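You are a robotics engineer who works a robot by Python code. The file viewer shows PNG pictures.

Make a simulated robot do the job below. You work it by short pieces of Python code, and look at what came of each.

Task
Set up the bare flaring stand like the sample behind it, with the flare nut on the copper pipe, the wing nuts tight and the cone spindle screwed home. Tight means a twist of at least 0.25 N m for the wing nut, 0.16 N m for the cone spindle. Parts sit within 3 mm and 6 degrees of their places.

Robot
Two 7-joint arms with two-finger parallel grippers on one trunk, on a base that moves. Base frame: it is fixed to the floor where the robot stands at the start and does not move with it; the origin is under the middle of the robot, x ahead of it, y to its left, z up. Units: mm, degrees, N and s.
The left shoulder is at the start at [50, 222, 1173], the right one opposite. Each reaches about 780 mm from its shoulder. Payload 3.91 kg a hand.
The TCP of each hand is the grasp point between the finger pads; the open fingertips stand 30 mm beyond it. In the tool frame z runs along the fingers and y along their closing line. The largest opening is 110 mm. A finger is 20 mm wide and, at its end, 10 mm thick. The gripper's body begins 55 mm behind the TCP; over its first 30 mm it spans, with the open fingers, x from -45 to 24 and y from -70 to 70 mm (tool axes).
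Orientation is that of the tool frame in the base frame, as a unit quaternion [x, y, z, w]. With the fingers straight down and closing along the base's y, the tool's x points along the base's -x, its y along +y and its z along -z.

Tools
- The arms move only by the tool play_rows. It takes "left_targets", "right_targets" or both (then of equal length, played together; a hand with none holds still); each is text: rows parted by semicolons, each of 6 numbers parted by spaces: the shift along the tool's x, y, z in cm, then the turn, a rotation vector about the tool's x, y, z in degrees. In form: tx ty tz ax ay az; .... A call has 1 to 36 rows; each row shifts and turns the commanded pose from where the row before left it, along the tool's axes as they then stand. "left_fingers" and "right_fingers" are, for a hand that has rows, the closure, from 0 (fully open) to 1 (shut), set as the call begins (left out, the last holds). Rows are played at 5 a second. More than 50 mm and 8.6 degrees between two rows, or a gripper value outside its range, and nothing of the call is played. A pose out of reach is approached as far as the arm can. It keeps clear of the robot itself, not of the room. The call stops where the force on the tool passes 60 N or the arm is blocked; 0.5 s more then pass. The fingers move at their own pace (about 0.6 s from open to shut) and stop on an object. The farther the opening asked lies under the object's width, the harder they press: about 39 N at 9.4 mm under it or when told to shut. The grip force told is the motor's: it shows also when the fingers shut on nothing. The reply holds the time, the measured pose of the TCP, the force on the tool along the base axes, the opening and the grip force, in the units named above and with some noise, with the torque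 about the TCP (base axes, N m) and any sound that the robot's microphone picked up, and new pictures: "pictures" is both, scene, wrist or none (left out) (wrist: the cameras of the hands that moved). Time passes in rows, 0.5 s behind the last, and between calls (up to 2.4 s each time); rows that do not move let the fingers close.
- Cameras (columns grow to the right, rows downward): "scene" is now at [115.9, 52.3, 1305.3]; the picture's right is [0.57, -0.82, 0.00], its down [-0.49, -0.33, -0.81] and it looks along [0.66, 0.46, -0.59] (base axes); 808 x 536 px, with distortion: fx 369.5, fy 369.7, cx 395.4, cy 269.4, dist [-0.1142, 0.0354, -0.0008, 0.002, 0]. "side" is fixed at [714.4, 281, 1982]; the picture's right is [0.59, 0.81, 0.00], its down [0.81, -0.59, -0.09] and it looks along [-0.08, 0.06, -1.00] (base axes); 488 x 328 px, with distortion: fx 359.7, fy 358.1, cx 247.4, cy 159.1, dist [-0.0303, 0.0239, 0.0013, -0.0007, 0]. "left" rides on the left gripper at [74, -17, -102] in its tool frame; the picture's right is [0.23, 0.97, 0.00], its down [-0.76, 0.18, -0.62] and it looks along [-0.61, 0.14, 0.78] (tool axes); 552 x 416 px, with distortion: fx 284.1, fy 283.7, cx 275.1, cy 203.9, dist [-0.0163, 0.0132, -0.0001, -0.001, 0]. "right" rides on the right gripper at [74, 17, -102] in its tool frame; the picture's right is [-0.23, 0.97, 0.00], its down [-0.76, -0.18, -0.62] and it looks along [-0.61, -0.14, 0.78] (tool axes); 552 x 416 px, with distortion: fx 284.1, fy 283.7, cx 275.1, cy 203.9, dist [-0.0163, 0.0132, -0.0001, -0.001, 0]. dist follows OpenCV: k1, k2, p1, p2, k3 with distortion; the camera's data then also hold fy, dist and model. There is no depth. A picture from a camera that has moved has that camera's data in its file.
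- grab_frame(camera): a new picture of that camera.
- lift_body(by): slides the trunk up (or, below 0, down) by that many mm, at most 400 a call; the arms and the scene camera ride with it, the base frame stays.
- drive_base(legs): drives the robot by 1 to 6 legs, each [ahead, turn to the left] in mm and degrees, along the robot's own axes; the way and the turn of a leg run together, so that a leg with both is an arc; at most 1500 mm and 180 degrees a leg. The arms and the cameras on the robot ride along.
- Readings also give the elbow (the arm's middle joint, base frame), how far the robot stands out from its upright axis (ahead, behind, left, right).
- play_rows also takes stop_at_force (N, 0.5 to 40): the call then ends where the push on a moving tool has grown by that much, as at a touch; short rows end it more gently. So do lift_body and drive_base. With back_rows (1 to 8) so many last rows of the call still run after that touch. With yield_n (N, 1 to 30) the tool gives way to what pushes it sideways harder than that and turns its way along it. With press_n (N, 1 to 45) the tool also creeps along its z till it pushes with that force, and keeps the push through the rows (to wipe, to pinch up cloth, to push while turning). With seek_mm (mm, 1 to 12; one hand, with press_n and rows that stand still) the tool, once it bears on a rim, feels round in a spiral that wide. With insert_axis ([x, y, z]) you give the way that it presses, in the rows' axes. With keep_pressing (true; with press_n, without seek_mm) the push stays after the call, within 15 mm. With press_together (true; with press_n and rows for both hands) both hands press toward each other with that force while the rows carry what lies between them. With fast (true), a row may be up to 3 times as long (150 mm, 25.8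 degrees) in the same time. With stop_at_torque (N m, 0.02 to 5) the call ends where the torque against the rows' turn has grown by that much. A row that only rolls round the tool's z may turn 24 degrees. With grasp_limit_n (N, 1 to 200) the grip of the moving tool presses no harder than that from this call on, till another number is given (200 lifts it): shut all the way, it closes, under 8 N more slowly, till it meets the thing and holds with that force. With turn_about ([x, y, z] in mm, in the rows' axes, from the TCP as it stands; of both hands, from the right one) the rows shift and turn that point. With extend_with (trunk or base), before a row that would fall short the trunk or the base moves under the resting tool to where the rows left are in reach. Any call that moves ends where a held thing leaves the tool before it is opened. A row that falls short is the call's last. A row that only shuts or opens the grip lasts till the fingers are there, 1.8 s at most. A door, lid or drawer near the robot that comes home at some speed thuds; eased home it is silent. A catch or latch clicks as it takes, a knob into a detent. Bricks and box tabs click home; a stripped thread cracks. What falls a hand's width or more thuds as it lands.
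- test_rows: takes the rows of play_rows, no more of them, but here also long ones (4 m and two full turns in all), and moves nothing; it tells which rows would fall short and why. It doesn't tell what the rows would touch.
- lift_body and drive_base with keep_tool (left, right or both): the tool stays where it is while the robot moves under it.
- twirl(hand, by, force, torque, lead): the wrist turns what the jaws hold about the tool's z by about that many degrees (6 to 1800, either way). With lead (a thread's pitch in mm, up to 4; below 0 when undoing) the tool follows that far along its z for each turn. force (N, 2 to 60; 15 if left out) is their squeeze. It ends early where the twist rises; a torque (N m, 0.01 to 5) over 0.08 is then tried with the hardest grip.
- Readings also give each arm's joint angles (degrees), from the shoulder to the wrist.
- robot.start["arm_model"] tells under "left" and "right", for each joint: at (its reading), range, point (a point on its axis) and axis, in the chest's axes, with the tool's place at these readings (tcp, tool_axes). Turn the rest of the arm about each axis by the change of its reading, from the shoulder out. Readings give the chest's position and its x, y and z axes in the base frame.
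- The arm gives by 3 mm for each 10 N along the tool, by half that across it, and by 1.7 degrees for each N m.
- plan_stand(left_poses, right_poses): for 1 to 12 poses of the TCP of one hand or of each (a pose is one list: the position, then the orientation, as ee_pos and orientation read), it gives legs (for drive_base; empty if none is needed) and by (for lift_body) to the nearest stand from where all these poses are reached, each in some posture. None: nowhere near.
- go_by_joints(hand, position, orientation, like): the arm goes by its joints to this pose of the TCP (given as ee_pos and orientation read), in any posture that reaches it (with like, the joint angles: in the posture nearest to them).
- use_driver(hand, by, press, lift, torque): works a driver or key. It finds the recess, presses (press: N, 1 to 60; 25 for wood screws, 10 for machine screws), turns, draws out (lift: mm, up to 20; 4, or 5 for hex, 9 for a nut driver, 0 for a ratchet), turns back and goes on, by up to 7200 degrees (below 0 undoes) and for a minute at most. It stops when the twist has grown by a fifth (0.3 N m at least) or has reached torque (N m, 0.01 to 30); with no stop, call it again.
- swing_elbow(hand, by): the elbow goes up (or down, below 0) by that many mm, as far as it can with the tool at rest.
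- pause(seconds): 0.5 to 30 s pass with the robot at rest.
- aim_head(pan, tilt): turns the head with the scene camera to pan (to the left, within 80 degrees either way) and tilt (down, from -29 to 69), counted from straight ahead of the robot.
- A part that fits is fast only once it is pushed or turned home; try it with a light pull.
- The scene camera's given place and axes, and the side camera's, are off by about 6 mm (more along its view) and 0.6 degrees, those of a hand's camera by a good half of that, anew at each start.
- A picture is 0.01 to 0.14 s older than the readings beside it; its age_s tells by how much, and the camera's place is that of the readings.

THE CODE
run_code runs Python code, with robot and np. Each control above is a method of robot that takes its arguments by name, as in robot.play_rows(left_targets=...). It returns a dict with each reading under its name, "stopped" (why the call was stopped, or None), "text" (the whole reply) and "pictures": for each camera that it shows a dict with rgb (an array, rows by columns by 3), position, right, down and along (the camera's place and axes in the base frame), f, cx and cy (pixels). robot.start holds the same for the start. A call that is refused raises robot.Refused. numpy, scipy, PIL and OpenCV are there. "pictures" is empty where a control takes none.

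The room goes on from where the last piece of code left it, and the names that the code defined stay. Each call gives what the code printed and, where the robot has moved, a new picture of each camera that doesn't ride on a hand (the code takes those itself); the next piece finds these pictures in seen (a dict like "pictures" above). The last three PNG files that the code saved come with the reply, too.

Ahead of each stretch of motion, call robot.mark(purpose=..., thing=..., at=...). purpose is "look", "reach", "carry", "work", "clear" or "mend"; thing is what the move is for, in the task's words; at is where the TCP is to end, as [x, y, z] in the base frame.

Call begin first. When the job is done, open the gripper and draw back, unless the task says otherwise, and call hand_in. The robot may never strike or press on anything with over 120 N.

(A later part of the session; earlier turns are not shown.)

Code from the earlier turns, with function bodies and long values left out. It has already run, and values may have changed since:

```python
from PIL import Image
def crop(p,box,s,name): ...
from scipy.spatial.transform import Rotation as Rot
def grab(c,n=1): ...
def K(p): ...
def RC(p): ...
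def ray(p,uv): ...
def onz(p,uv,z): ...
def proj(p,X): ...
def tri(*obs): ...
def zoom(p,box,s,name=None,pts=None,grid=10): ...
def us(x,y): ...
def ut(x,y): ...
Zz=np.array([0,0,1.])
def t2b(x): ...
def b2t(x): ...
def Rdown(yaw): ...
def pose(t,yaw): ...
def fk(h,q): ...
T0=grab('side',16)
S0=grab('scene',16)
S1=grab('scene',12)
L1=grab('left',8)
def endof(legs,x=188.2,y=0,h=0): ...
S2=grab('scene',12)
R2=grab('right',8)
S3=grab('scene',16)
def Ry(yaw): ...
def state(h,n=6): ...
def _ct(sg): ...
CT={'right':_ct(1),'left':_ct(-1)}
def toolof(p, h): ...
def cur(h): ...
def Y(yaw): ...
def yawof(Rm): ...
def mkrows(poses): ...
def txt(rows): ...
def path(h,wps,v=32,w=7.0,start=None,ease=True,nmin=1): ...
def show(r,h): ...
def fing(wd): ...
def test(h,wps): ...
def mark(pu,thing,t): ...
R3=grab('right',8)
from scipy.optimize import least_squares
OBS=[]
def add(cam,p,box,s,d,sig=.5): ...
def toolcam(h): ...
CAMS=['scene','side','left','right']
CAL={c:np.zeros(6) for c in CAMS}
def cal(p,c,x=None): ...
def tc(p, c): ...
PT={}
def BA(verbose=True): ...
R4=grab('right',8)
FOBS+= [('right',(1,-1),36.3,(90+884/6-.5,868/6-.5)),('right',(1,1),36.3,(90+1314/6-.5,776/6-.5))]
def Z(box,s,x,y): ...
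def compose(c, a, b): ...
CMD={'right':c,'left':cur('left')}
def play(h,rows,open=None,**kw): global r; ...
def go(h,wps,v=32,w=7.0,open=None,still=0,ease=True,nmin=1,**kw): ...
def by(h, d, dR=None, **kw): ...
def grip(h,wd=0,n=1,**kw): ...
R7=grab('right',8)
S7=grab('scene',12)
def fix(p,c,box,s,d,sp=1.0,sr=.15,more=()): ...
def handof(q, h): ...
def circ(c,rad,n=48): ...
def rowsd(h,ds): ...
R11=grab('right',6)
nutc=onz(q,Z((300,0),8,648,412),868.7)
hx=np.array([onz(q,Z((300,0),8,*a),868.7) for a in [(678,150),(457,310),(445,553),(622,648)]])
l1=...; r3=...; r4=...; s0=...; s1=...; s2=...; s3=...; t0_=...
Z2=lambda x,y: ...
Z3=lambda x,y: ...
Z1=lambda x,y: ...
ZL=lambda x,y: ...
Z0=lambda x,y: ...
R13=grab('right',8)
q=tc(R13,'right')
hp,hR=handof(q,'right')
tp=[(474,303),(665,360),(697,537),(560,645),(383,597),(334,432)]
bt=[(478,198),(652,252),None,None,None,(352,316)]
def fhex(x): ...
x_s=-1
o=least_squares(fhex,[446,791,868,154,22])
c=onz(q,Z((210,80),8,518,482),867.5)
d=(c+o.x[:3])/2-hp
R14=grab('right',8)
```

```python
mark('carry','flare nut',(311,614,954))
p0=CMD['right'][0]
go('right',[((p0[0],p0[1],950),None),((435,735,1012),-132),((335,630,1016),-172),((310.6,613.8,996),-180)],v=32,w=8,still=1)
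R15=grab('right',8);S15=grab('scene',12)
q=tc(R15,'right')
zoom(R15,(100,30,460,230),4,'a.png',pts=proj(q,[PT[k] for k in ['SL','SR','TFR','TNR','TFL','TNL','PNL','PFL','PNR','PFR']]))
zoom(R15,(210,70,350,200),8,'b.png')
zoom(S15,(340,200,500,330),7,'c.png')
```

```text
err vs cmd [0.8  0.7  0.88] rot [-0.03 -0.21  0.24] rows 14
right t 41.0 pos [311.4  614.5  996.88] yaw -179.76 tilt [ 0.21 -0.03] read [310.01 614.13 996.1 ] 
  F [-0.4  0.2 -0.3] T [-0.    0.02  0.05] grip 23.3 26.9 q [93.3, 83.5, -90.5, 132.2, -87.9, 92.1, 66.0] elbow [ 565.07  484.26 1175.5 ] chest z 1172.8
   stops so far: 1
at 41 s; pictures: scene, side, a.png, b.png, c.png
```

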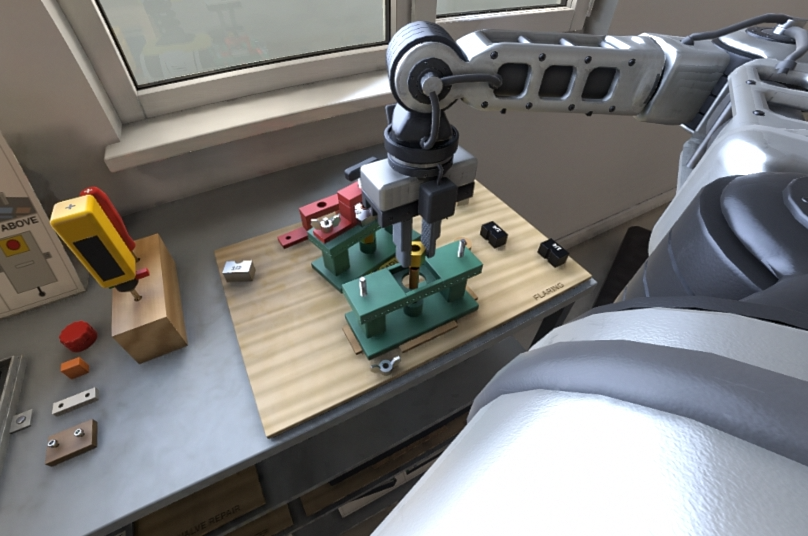

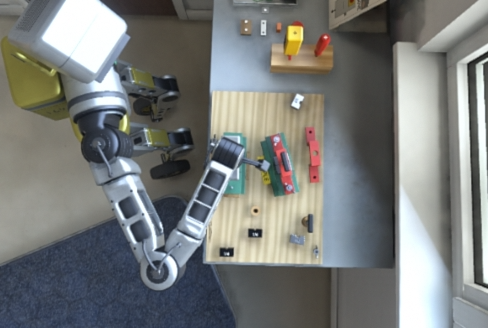

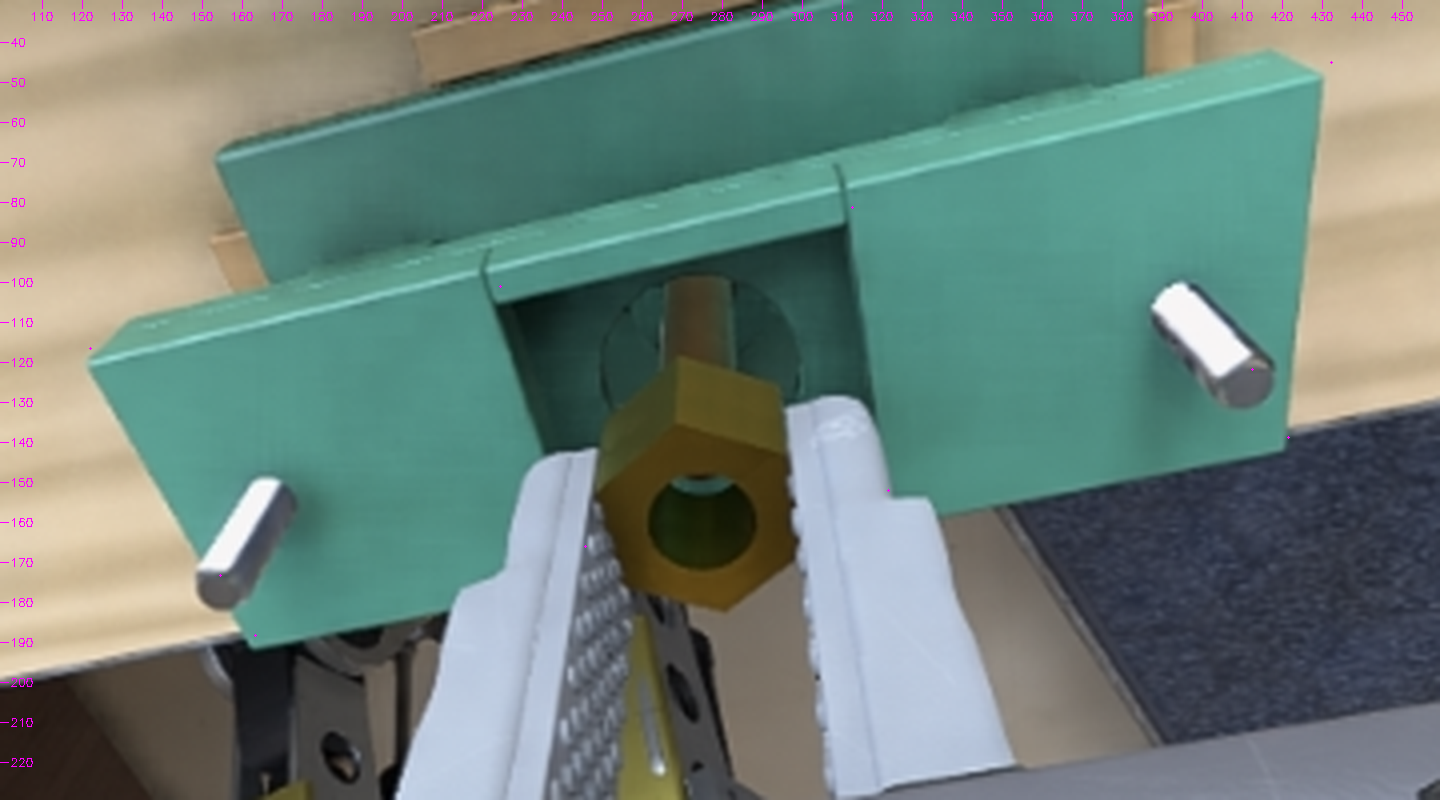

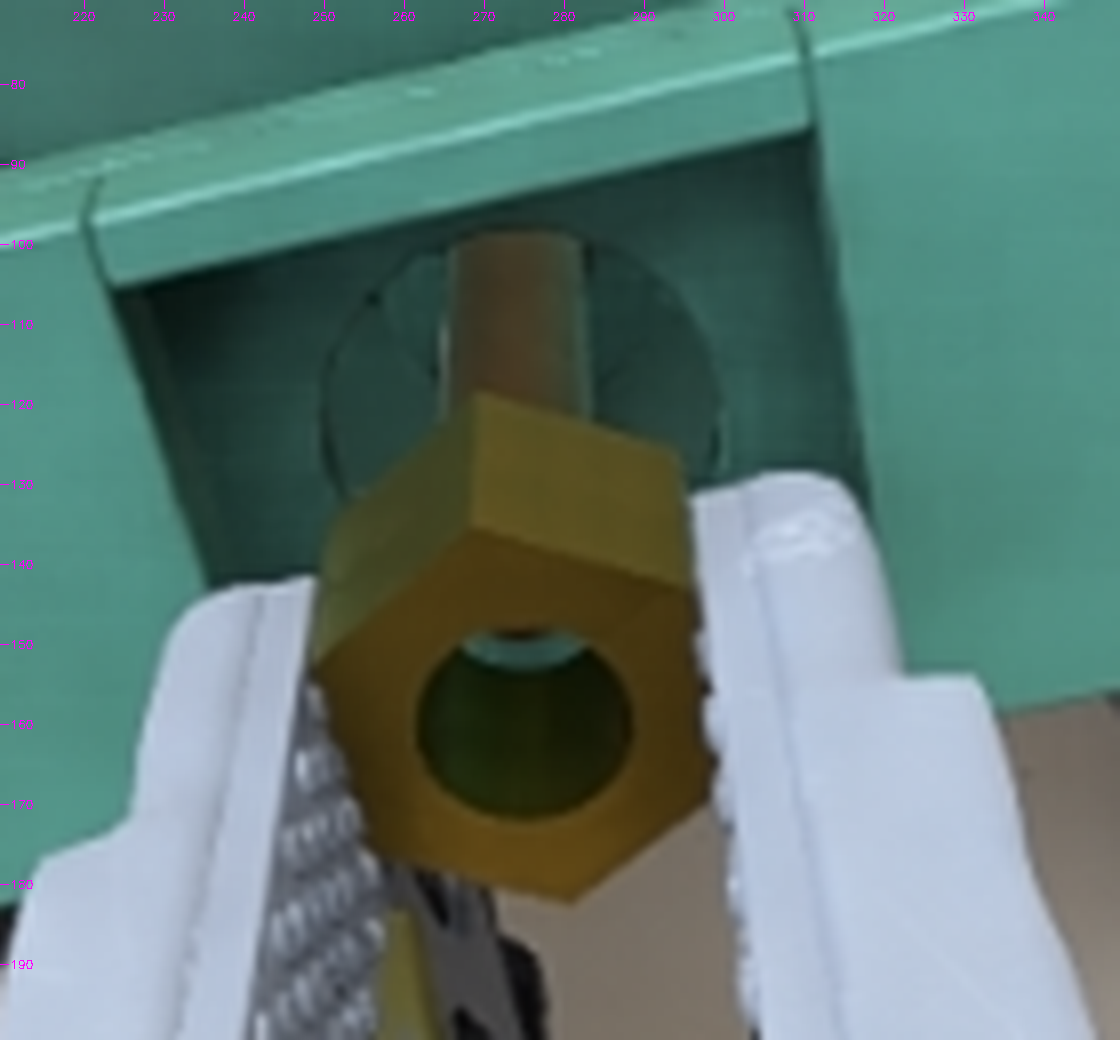

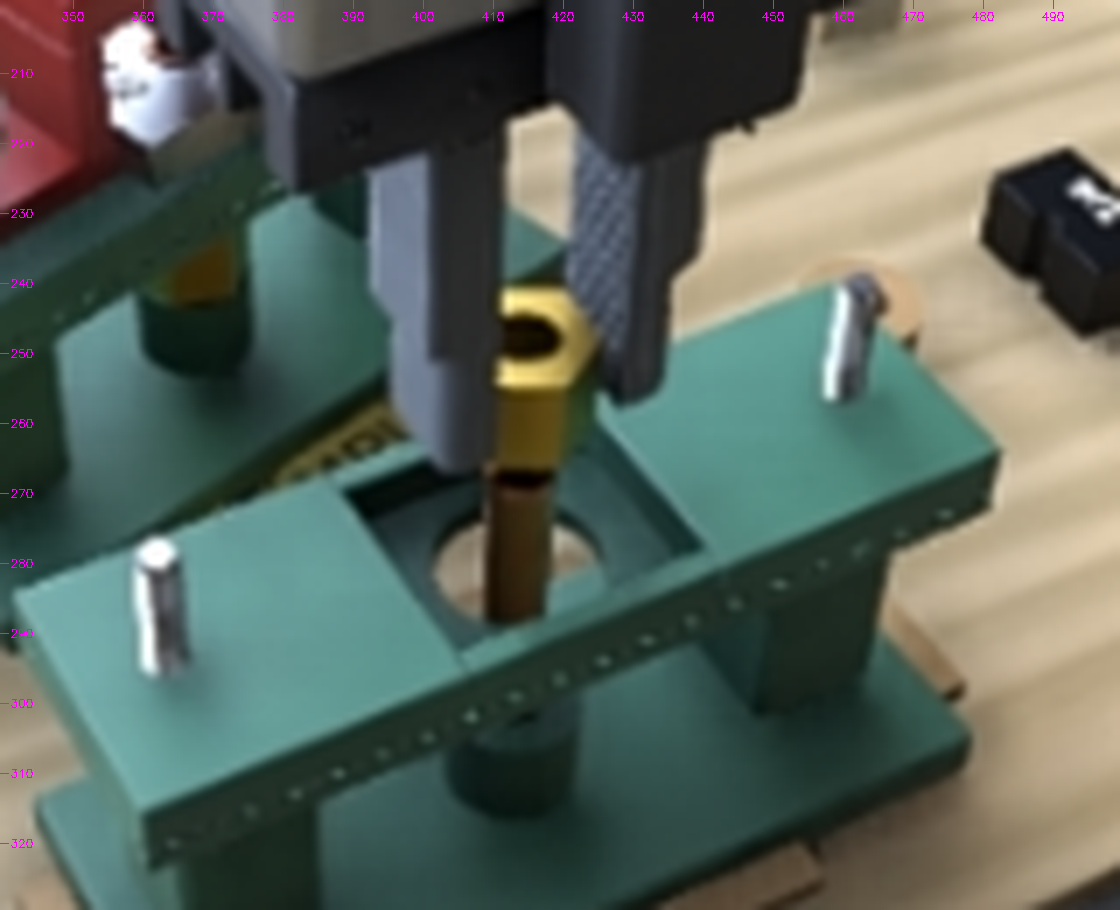

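```python
import inspect
add('right',R15,(100,30),4,dict(TFL=(88,364),TNL=(250,650),TFR=(1324,78),TNR=(1284,451),PFL=(496,305),PFR=(847,224),SL=(219,588),SR=(1246,385)))
add('right',R7,(180,20),6,dict(PNL=(329,315),PFL=(713,222),PFR=(783,650),PNR=(448,716),SK=(568,369)))
add('right',R11,(170,0),5,dict(PNL=(280,481),PFL=(691,385),ptop=(536,697)))
add('scene',S3,(300,150),6,dict(ptop=(687,703)))
FOBS+= [('right',(1,-1),19.2,Z((170,0),5,416,706)),('right',(1,1),19.2,Z((170,0),5,614,661)),('right',(1,-1),34.1,Z((210,80),8,238,513)),('right',(1,1),34.1,Z((210,80),8,777,398))]
def BA(verbose=True):
    names=sorted(n for n in set(o[2] for o in OBS) if sum(o[2]==n for o in OBS)>1)
    X0=[tri(*[(cal(o[1],o[0]),o[3]) for o in OBS if o[2]==n])[0] for n in names]
    groups={}
    for o in OBS:
        if o[2] in names: groups.setdefault(id(o[1]),[]).append(o)
    G=list(groups.values());nx=24+3*len(names)
    def res(x,rep=False):
        C={c:x[6*i:6*i+6] for i,c in enumerate(CAMS)};X=x[24:nx].reshape(-1,3);fw,fz=x[nx:nx+2];out=[]
        for j,g in enumerate(G):
            d=x[nx+2+6*j:nx+8+6*j]
            q=cal(g[0][1],g[0][0],C[g[0][0]]+d);e=proj(q,X[[names.index(o[2]) for o in g]])-np.array([o[3] for o in g])
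            out.append((e/np.array([[o[4]] for o in g])).ravel());out.append(d/(np.array([.9]*3+[.15]*3) if g[0][0] in CT else np.array([.4]*3+[.05]*3)))
            if rep: print(g[0][0],'rms %.2f'%np.sqrt((e**2).mean()),d,[(o[2],ee.round(1).tolist()) for o,ee in zip(g,e) if np.abs(ee).max()>1])
        for h,(sx,sy),wd,uv in FOBS:
            e=proj(cal(toolcam(h),h,C[h]),[sx*fw,sy*wd/2,fz])[0]-uv;out.append(e/.4)
        for c in CAMS: out.append(C[c]/(np.array([5,5,9,.5,.5,.5])*(.55 if c in CT else 1)))
        out.append([(fw-10)/.3,(fz-30)/.7])
        D={n:b2t(X[i]) for i,n in enumerate(names)}
        zs=np.array([D[n][2] for n in ['TNL','TFL','TNR','TFR','PNL','PFL','PNR','PFR']]);out.append((zs-zs.mean())/.1)
        out.append([(D['SL'][2]-D['SR'][2])/.1,(D['boNL'][2]-D['boFL'][2])/.3]);out.append(((D['SL']+D['SR'])/2-D['SK'])[:2]/.1)
        out.append((np.mean([D[n] for n in ['TNL','TFL','TNR','TFR']],0)-D['SK'])[:2]/.15);out.append((np.mean([D[n] for n in ['PNL','PFL','PNR','PFR']],0)-D['SK'])[:2]/.15)
        return np.concatenate(out)
    x0=np.r_[np.concatenate([CAL[c] for c in CAMS]),np.ravel(X0),10,30,np.zeros(6*len(G))]
    s=least_squares(res,x0,loss='soft_l1',f_scale=2)
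    cov=np.linalg.inv(s.jac.T@s.jac);sd=np.sqrt(np.diag(cov))
    if verbose: res(s.x,True)
    for i,c in enumerate(CAMS): CAL[c]=s.x[6*i:6*i+6];print(c,CAL[c],sd[6*i:6*i+6])
    print('finger',s.x[nx:nx+2])
    for i,n in enumerate(names): PT[n]=b2t(s.x[24+3*i:27+3*i]);print(n,PT[n],end='; ')
BA()
print()
q=fix(R15,'right',(100,30),4,dict(TFL=(88,364),TNL=(250,650),TFR=(1324,78),TNR=(1284,451),PFL=(496,305),PFR=(847,224),SL=(219,588),SR=(1246,385)))
hp,hR=handof(q,'right');print(hp,yawof(hR),np.degrees(hR[:2,2]))
qq=q;q=cal(toolcam('right'),'right')
tp=[(473,447),(697,510),(724,711),(573,824),(366,772),(314,590)];bt=[(478,312),(679,373),None,None,None,(330,448)]
x_s=1;o=least_squares(fhex,[0,0,21,0,-20]);print(o.x,o.cost);q=qq
nb=hp+hR@np.array([o.x[0],o.x[1],o.x[2]-o.x[4]]);print('nut bottom',nb,'pipe',PT['ptop'])
qs=fix(S7,'scene',(340,140),6,dict(TNL=(127,1060),TFL=(13,869),TNR=(859,743),PFL=(296,778),PFR=(499,703),PNR=(604,829),SL=(135,832),SR=(735,603)))
pts=np.vstack([circ(PT['ptop'],6.35),circ(nb,6.9),circ(hp+hR@o.x[:3],6.9)])
Image.fromarray(np.hstack([zoom(R15,(235,90,315,190),9,pts=proj(q,pts)),zoom(S15,(395,230,440,290),15,pts=proj(qs,pts))])).save('a.png')
```

```text
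right rms 0.31 [-0.46  0.21 -0.1  -0.05 -0.06  0.04] []
left rms 0.29 [-0.07 -0.2  -0.89  0.07 -0.05 -0.04] []
scene rms 0.37 [-0.04 -0.13 -0.1   0.01  0.01  0.01] []
scene rms 0.29 [ 0.1   0.06 -0.06 -0.01  0.01 -0.01] []
scene rms 0.42 [-0.07 -0.05 -0.04  0.01 -0.01 -0.01] [('TNL', [-1.2, -0.1]), ('SL', [1.1, 0.5])]
side rms 0.30 [ 0.    0.01 -0.   -0.    0.   -0.  ] []
right rms 0.43 [-0.83  0.19 -0.14 -0.09 -0.01  0.03] [('BNL', [-0.1, 1.1]), ('BFL', [1.0, -0.4])]
scene rms 0.35 [ 0.03  0.15  0.22 -0.01 -0.01 -0.  ] [('TNL', [-1.0, -0.2]), ('BNL', [1.7, 0.0])]
right rms 0.19 [-0.14  0.07 -0.6   0.05 -0.01 -0.01] []
right rms 0.19 [ 0.48 -1.   -0.37  0.12 -0.02  0.02] []
right rms 0.20 [ 0.01 -0.5  -0.15  0.04  0.    0.  ] []
right rms 0.22 [-0.17 -0.94  0.33  0.05 -0.01 -0.  ] []
scene [ 2.3   4.51  5.02 -0.31 -0.05  0.04] [0.8  1.07 0.86 0.1  0.08 0.07]
side [ 0.71  1.02 -2.33 -0.14  0.16 -0.04] [4.2  4.13 3.88 0.22 0.23 0.18]
left [ 1.96 -0.05  3.9   0.07 -0.15 -0.12] [0.56 0.64 0.6  0.19 0.18 0.11]
right [-0.78  3.57  0.03 -0.27  0.1  -0.13] [0.38 0.57 0.6  0.15 0.12 0.08]
finger [ 9.55 29.94]
BFL [221.84 652.27 858.06]; BNL [221.96 574.96 857.29]; BNR [400.99 574.65 859.01]; PFL [285.39 636.09 934.37]; PFR [337.35 635.83 934.36]; PNL [285.11 590.84 934.38]; PNR [336.92 590.42 934.38]; SK [311.15 613.35 882.46]; SL [239.17 613.73 961.86]; SR [383.07 613.09 961.86]; TFL [221.77 641.1  934.36]; TFR [401.14 640.39 934.35]; TNL [221.04 585.92 934.32]; TNR [400.72 585.65 934.34]; boFL [ 72.61 899.   846.94]; boNL [ 71.17 538.86 846.93]; dR1 [524.16 800.2  865.47]; dR2 [527.94 840.39 870.42]; dR3 [549.45 834.08 873.99]; dR4 [545.93 794.5  869.62]; nut [508.5  764.44 867.96]; pipe [451.52 687.88 934.78]; ptop [310.75 613.57 946.9 ]; sFL [213.72 772.59 859.69]; sNR [407.65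 747.48 858.29]; wn1 [235.25 551.67 860.13]; wn2 [572.43 878.36 858.88]; y1 [199.1  854.67 858.3 ]; y2 [343.   869.52 856.72]; yC [270.97 862.07 899.01]; 
fix right [ 0.61 -0.98 -0.37  0.13 -0.05  0.01] rms 0.18
[312.16 615.59 996.39] -179.8032883255654 [0.21 0.1 ]
[  0.96  -0.39  20.47   0.58 -20.17] 1.2434701034176832
nut bottom [311.91 616.62 955.75] pipe [310.75 613.57 946.9 ]
fix scene [-0.26 -0.07 -0.39  0.05  0.02  0.1 ] rms 0.41
at 41 s; pictures: a.png
```

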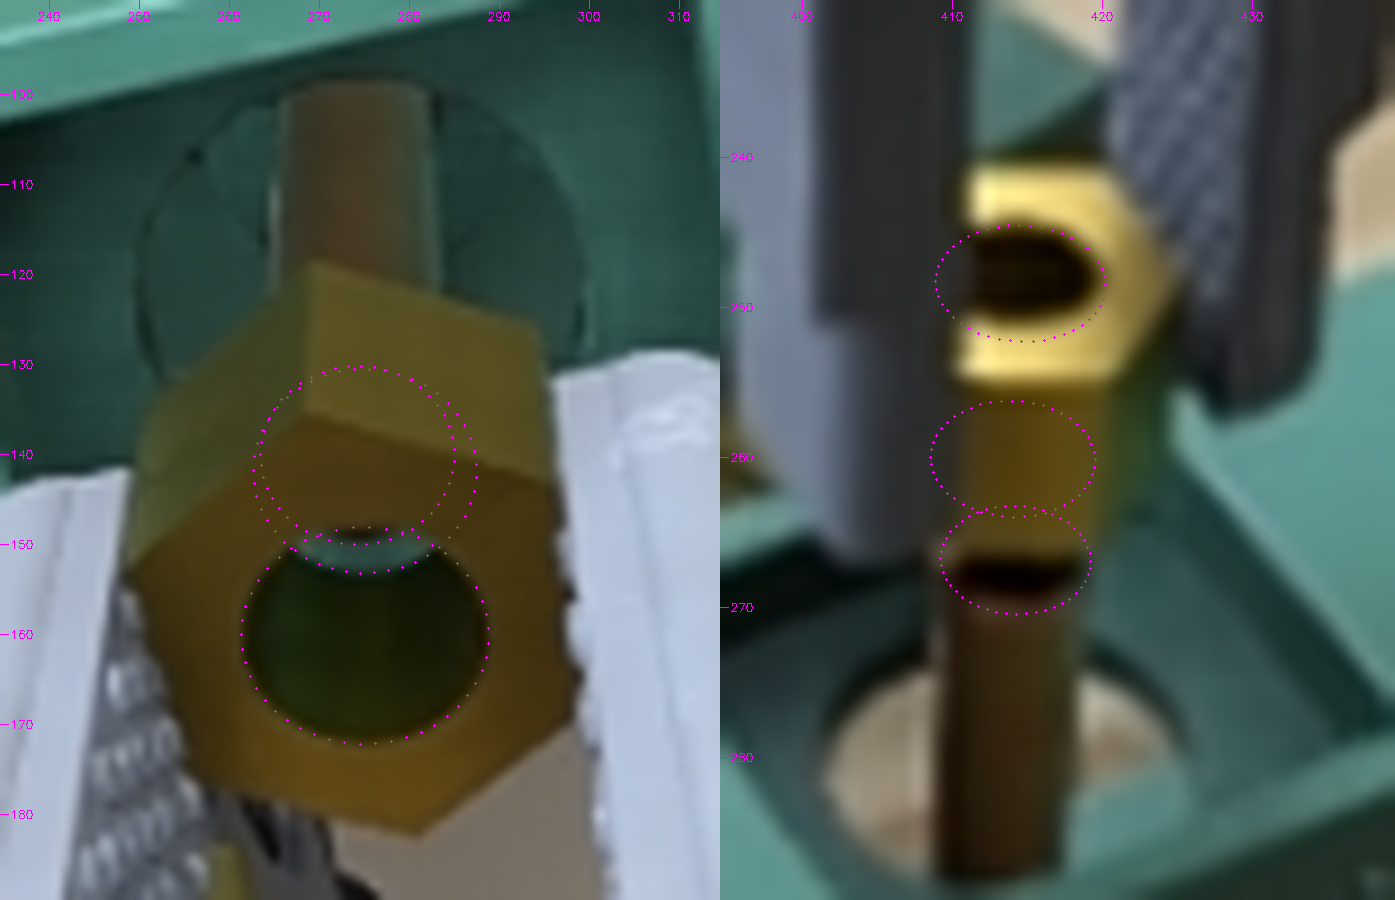

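```python
NUT=o.x.copy()
by('right',(-1.0,-3.15,-7),v=4,ease=False)
R16=grab('right',8);S16=grab('scene',12)
q=tc(R16,'right')
zoom(R16,(100,30,460,230),4,'a.png',pts=proj(q,[PT[k] for k in ['SL','SR','TFR','TNR','TFL','TNL','PNL','PFL','PNR','PFR']]))
Image.fromarray(np.hstack([zoom(R16,(235,90,315,190),9),zoom(S16,(395,230,440,290),15)])).point(lambda v:min(255,int(255*(v/255)**.6))).save('b.png')
```

```text
err vs cmd [0.43 0.1  0.42] rot [-0.01 -0.29  0.23] rows 2
right t 41.9 pos [310.03 610.75 989.42] yaw -179.77 tilt [ 0.29 -0.01] read [310.06 610.77 989.4 ] 
  F [-0.28  0.04 -0.3 ] T [-0.01 -0.02 -0.02] grip 23.3 27.0 q [92.3, 83.7, -91.1, 133.1, -89.0, 91.0, 66.6] elbow [ 567.87  480.11 1177.1 ] chest z 1172.8
   stops so far: 1
at 42 s; pictures: scene, side, a.png, b.png
```

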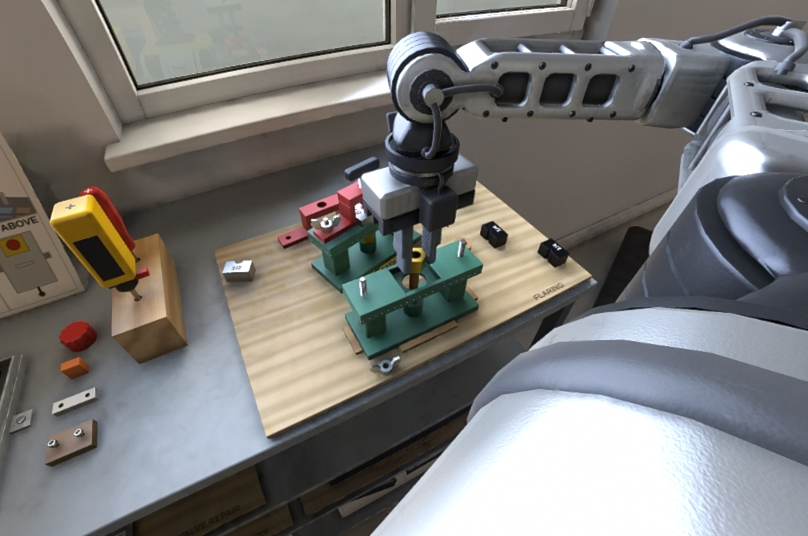

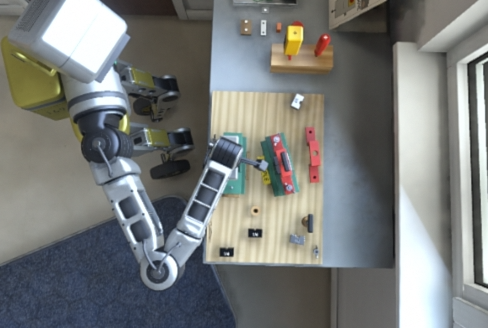

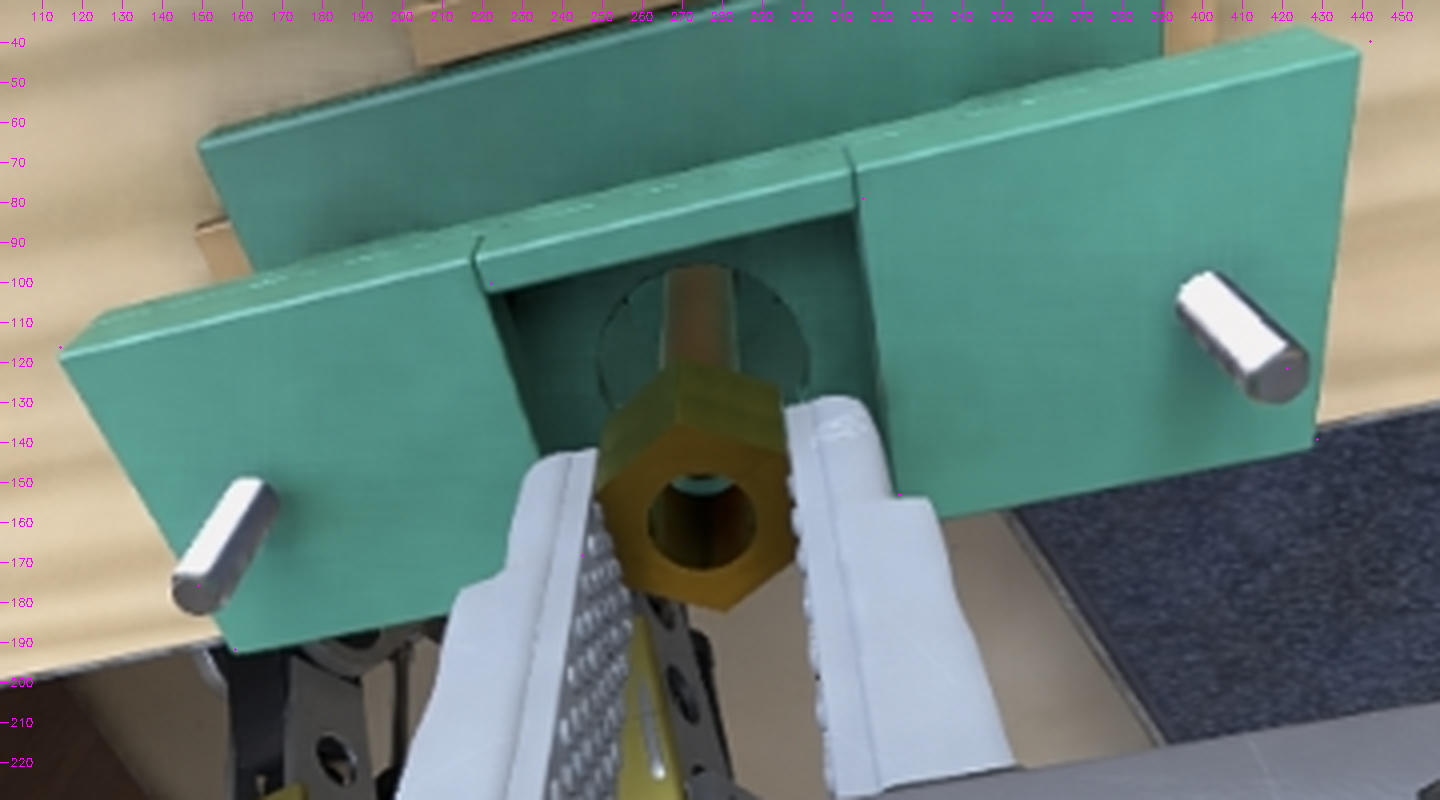

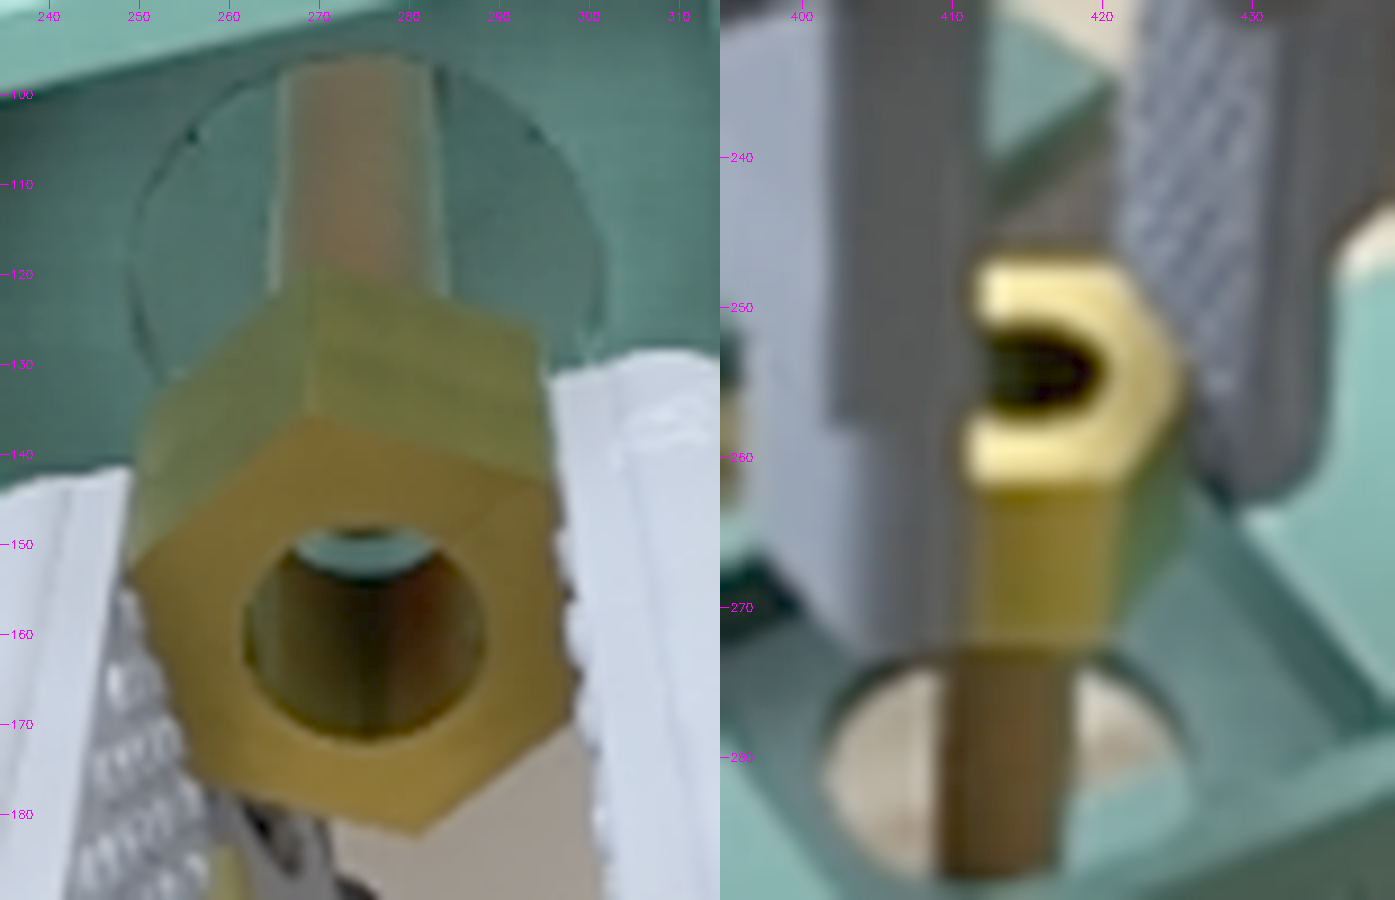

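```python
play('right',rowsd('right',[(0.05,0.3,-1.2),(0,0,-1.8),(0,0,-3)]+[(0,0,-4.75)]*6),stop_at_force=4)
R17=grab('right',8);S17=grab('scene',12)
Image.fromarray(np.hstack([zoom(R17,(190,70,370,220),5),zoom(S17,(380,245,450,320),10)])).point(lambda v:min(255,int(255*(v/255)**.7))).save('b.png')
```

```text
err vs cmd [ 0.21 -0.85  1.86] rot [-0.1  -0.23  0.18] rows 9
right t 44.5 pos [309.86 610.1  956.36] yaw -179.83 tilt [ 0.23 -0.1 ] read [308.64 612.45 956.4 ] 
  F [0.85 0.53 0.3 ] T [ 0.04  0.04 -0.03] grip 23.3 26.8 q [87.5, 83.5, -93.9, 132.8, -94.6, 85.7, 66.7] elbow [ 566.06  479.85 1169.7 ] chest z 1172.8
   stops so far: 1 | stopped in row 9 (right hand): the force on the tool changed by as much as was asked; the commanded pose now lies on the row's line, as far along as the tool got
at 44 s; pictures: scene, side, b.png
```

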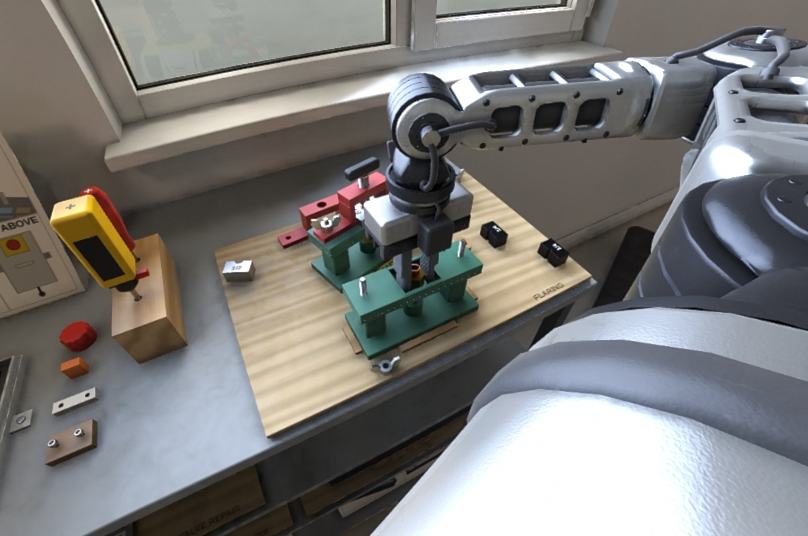

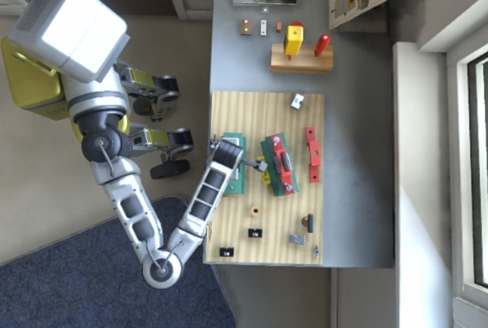

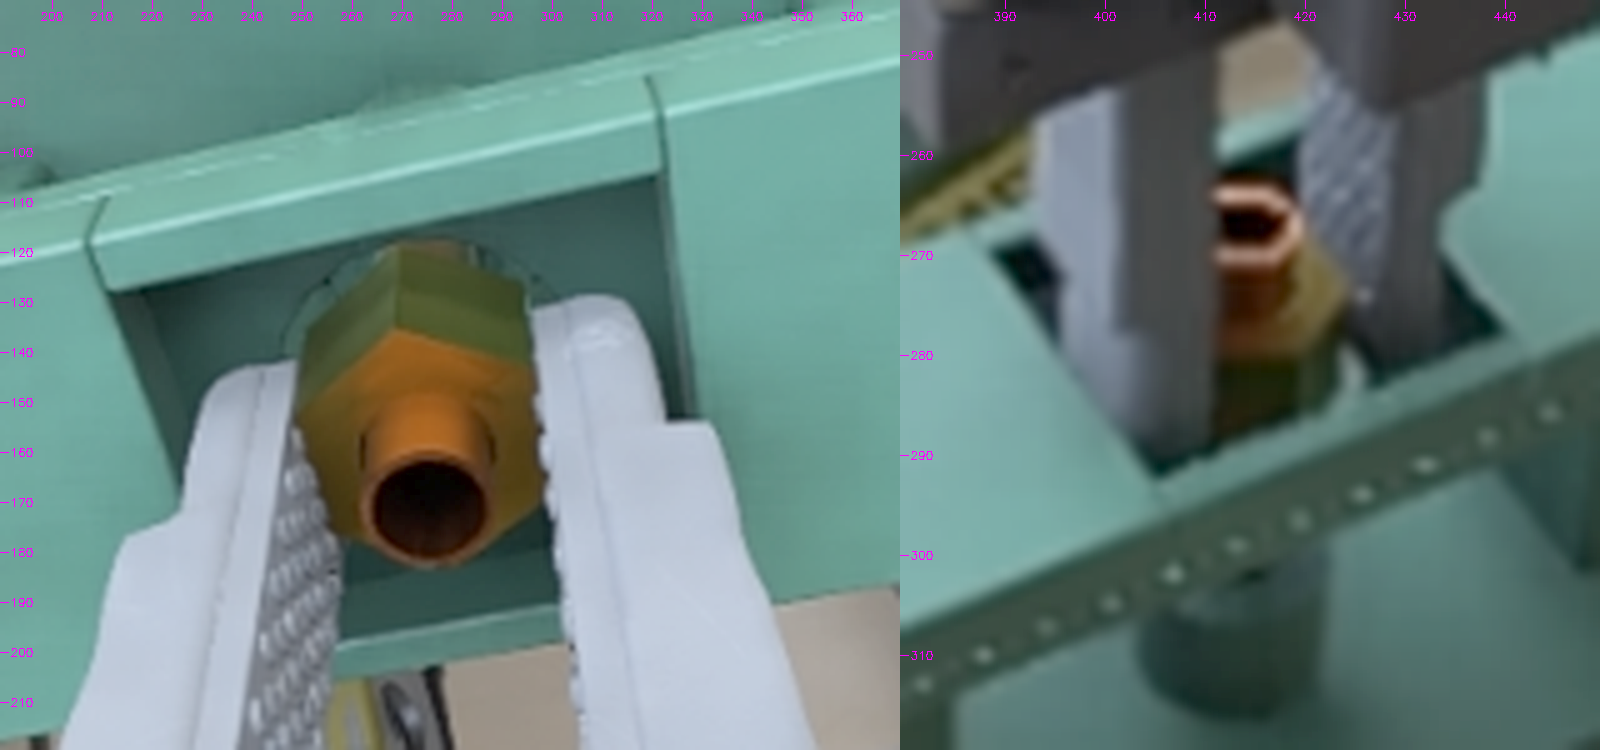

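```python
r4=tc(R4,'right')
dc=np.array([onz(r4,Z((330,0),6,*a),867.5) for a in [(522,897),(822,881),(762,1025),(482,1039)]]);print(dc,dc.mean(0))
ax=(dc[1]-dc[0])+(dc[2]-dc[3]);yd=np.degrees(np.arctan2(ax[1],ax[0]))-180;print(yd)
mark('clear','flare nut',(311,613,990))
grip('right',28,n=2)
R18=grab('right',4);S18=grab('scene',6)
c=dc.mean(0)
mark('reach','die half',(c[0],c[1],888))
p0=CMD['right'][0]
go('right',[((p0[0],p0[1],990),None),((360,655,1014),-166),((505,790,990),yd-12),((c[0],c[1],918),yd)],v=32,w=8,still=1)
R19=grab('right',8);S19=grab('scene',12)
q=tc(R19,'right')
Image.fromarray(np.hstack([zoom(R18,(190,70,370,220),5),zoom(S19,(380,245,450,320),10)])).point(lambda v:min(255,int(255*(v/255)**.7))).save('a.png')
zoom(R19,(190,60,440,230),5.5,'b.png',pts=proj(q,dc))
```

```text
[[523.31 799.18 867.5 ]
 [530.11 842.06 867.5 ]
 [554.59 837.88 867.5 ]
 [547.78 795.29 867.5 ]] [538.95 818.6  867.5 ]
-99.04348329659979
err vs cmd [ 0.25 -0.03  0.09] rot [ 0.   -0.03  0.05] rows 2
right t 45.0 pos [310.11 610.07 956.45] yaw -179.77 tilt [ 0.26 -0.1 ] read [308.78 612.43 956.6 ] 
  F [0.33 0.88 0.3 ] T [ 0.02  0.03 -0.02] grip 28.5 0.1 q [87.6, 83.5, -93.9, 132.8, -94.6, 85.8, 66.6] elbow [ 566.06  479.85 1169.7 ] chest z 1172.8
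   stops so far: 1
err vs cmd [ 2.39  0.92 -2.27] rot [ 0.2   0.06 -0.06] rows 16
right t 48.4 pos [541.34 819.52 915.73] yaw -99.10 tilt [-0.06  0.2 ] read [539.98 819.21 915.2 ] 
  F [-0.07 -1.06 -0.3 ] T [0.01 0.01 0.02] grip 28.5 0.1 q [77.7, 70.2, -87.3, 54.0, -88.0, 80.2, -79.9] elbow [ 527.71  534.76 1155.8 ] chest z 1177.6
   stops so far: 1
at 48 s; pictures: scene, side, a.png, b.png
```

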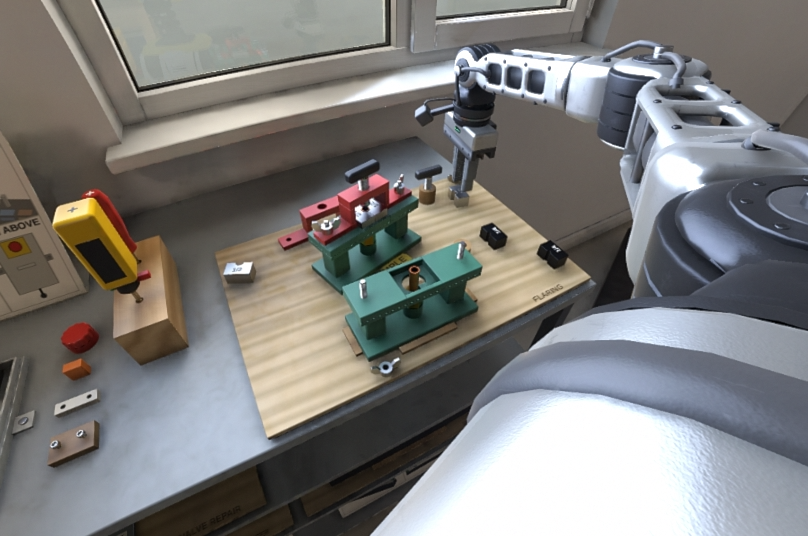

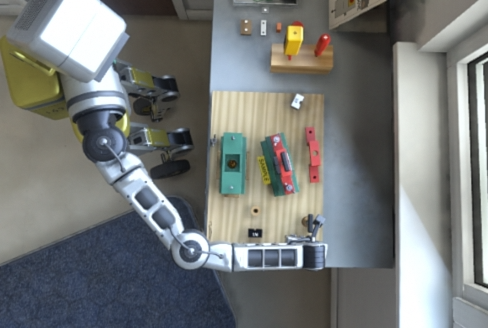

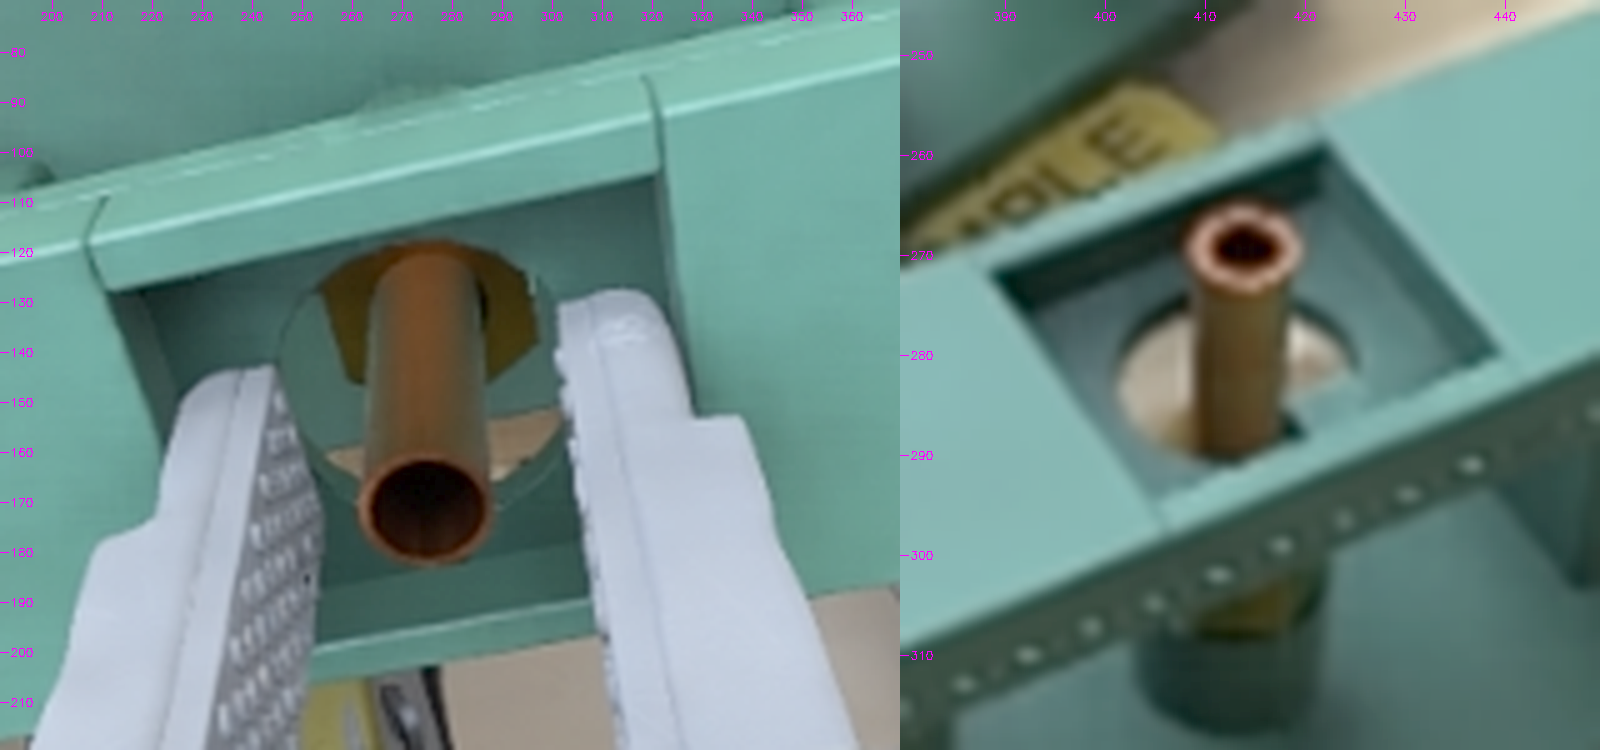

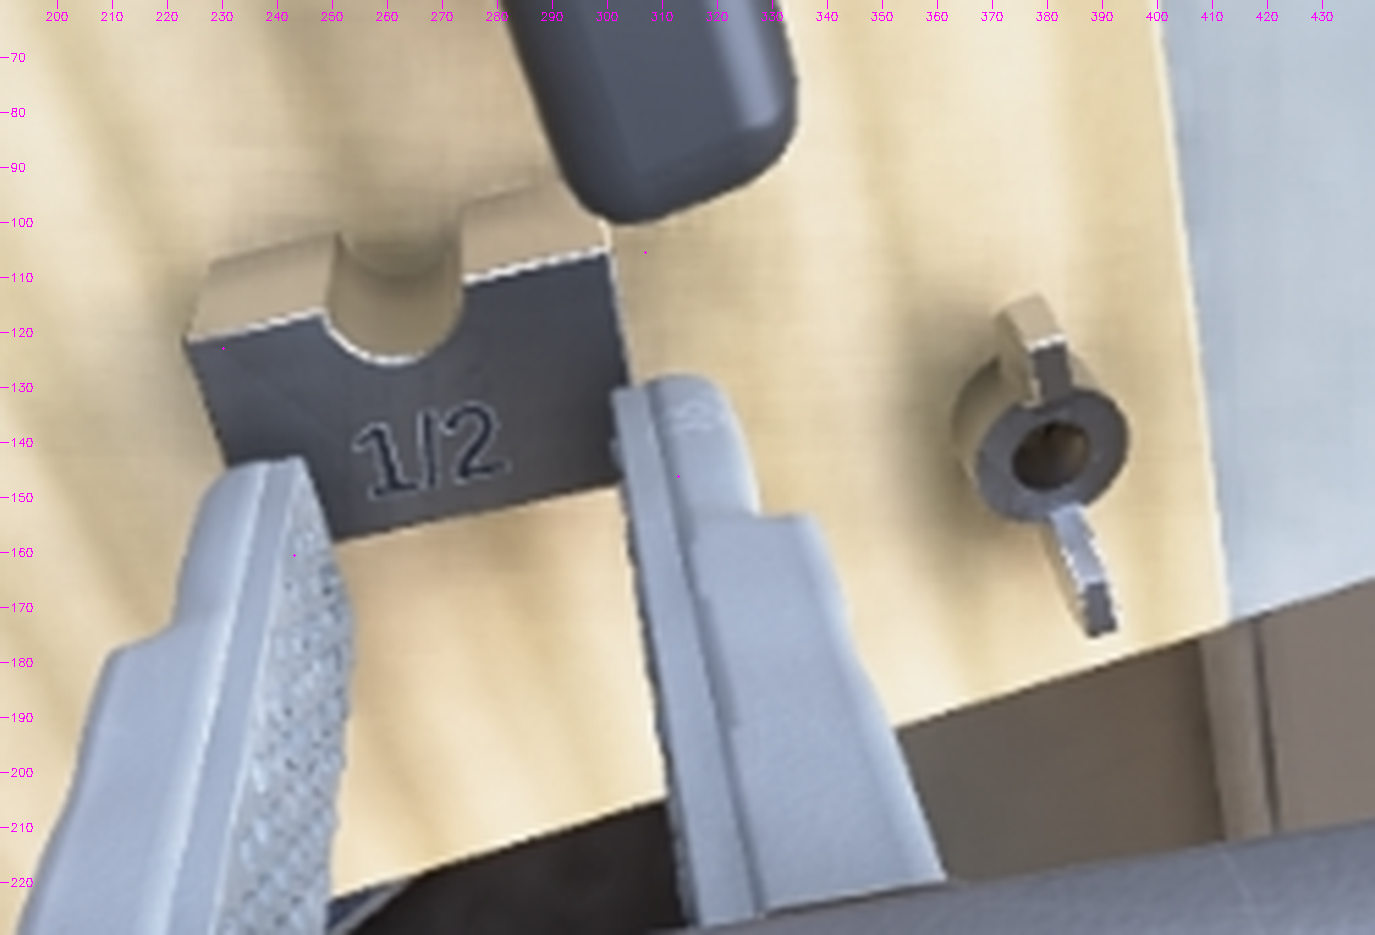

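```python
hp,hR=handof(q,'right')
Zq=lambda x,y:Z((190,60),5.5,x,y)
for z in [865,866,867,868]:
    a,b,c1,c2=[onz(q,Zq(*k),z) for k in [(183,341),(609,250),(335,542),(617,484)]]
    e=(b-a)/np.linalg.norm(b-a);nn=np.cross(e,Zz);wd=((c1+c2)/2-a)@nn
    print(z,np.linalg.norm(b-a),wd,np.degrees(np.arctan2(e[1],e[0]))-180,(a+b)/2+nn*wd/2-hp,(onz(q,Zq(211,264),z-20)-a))
    if z==867: d=(a+b)/2+nn*wd/2-hp;dy=np.degrees(np.arctan2(e[1],e[0]))-180-yawof(hR)
print('wn2',onz(q,Zq(1051,454),859),onz(q,Zq(1047,341),870),onz(q,Zq(1102,634),870))
p0,R_=CMD['right'];R2_=Rot.from_euler('z',dy,degrees=True).as_matrix()@R_
go('right',[(p0+[d[0],d[1],-8],R2_),(p0+[d[0],d[1],d[2]+22],R2_)],v=8,open=54,still=1)
R20=grab('right',8)
zoom(R20,(190,80,440,230),5.5,'b.png')
```

```text
865 44.48065047169262 25.930048441986422 -99.82162154113973 [ -2.9   -4.92 -50.73] [ -0.57   0.69 -20.  ]
866 44.19385004710448 25.762857791132834 -99.82162154113975 [ -3.32  -4.71 -49.73] [ -0.54   0.65 -20.  ]
867 43.907049622516226 25.59566714027919 -99.82162154113978 [ -3.74  -4.51 -48.73] [ -0.5    0.61 -20.  ]
868 43.62024919792809 25.428476489425577 -99.82162154113979 [ -4.16  -4.31 -47.73] [ -0.46   0.57 -20.  ]
wn2 [572.22 877.27 859.  ] [552.77 876.76 870.  ] [590.45 876.97 870.  ]
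err vs cmd [-0.2   2.38 -2.75] rot [0.24 0.05 0.19] rows 6
right t 49.7 pos [535.01 816.47 888.52] yaw -99.57 tilt [-0.05  0.24] read [534.94 815.59 888.5 ] 
  F [1.06 0.43 0.3 ] T [ 0.03 -0.03  0.  ] grip 54.4 0.0 q [74.1, 69.9, -87.7, 55.1, -87.0, 76.3, -78.3] elbow [ 526.94  532.15 1145.5 ] chest z 1177.6
   stops so far: 1
at 50 s; pictures: scene, side, b.png
```

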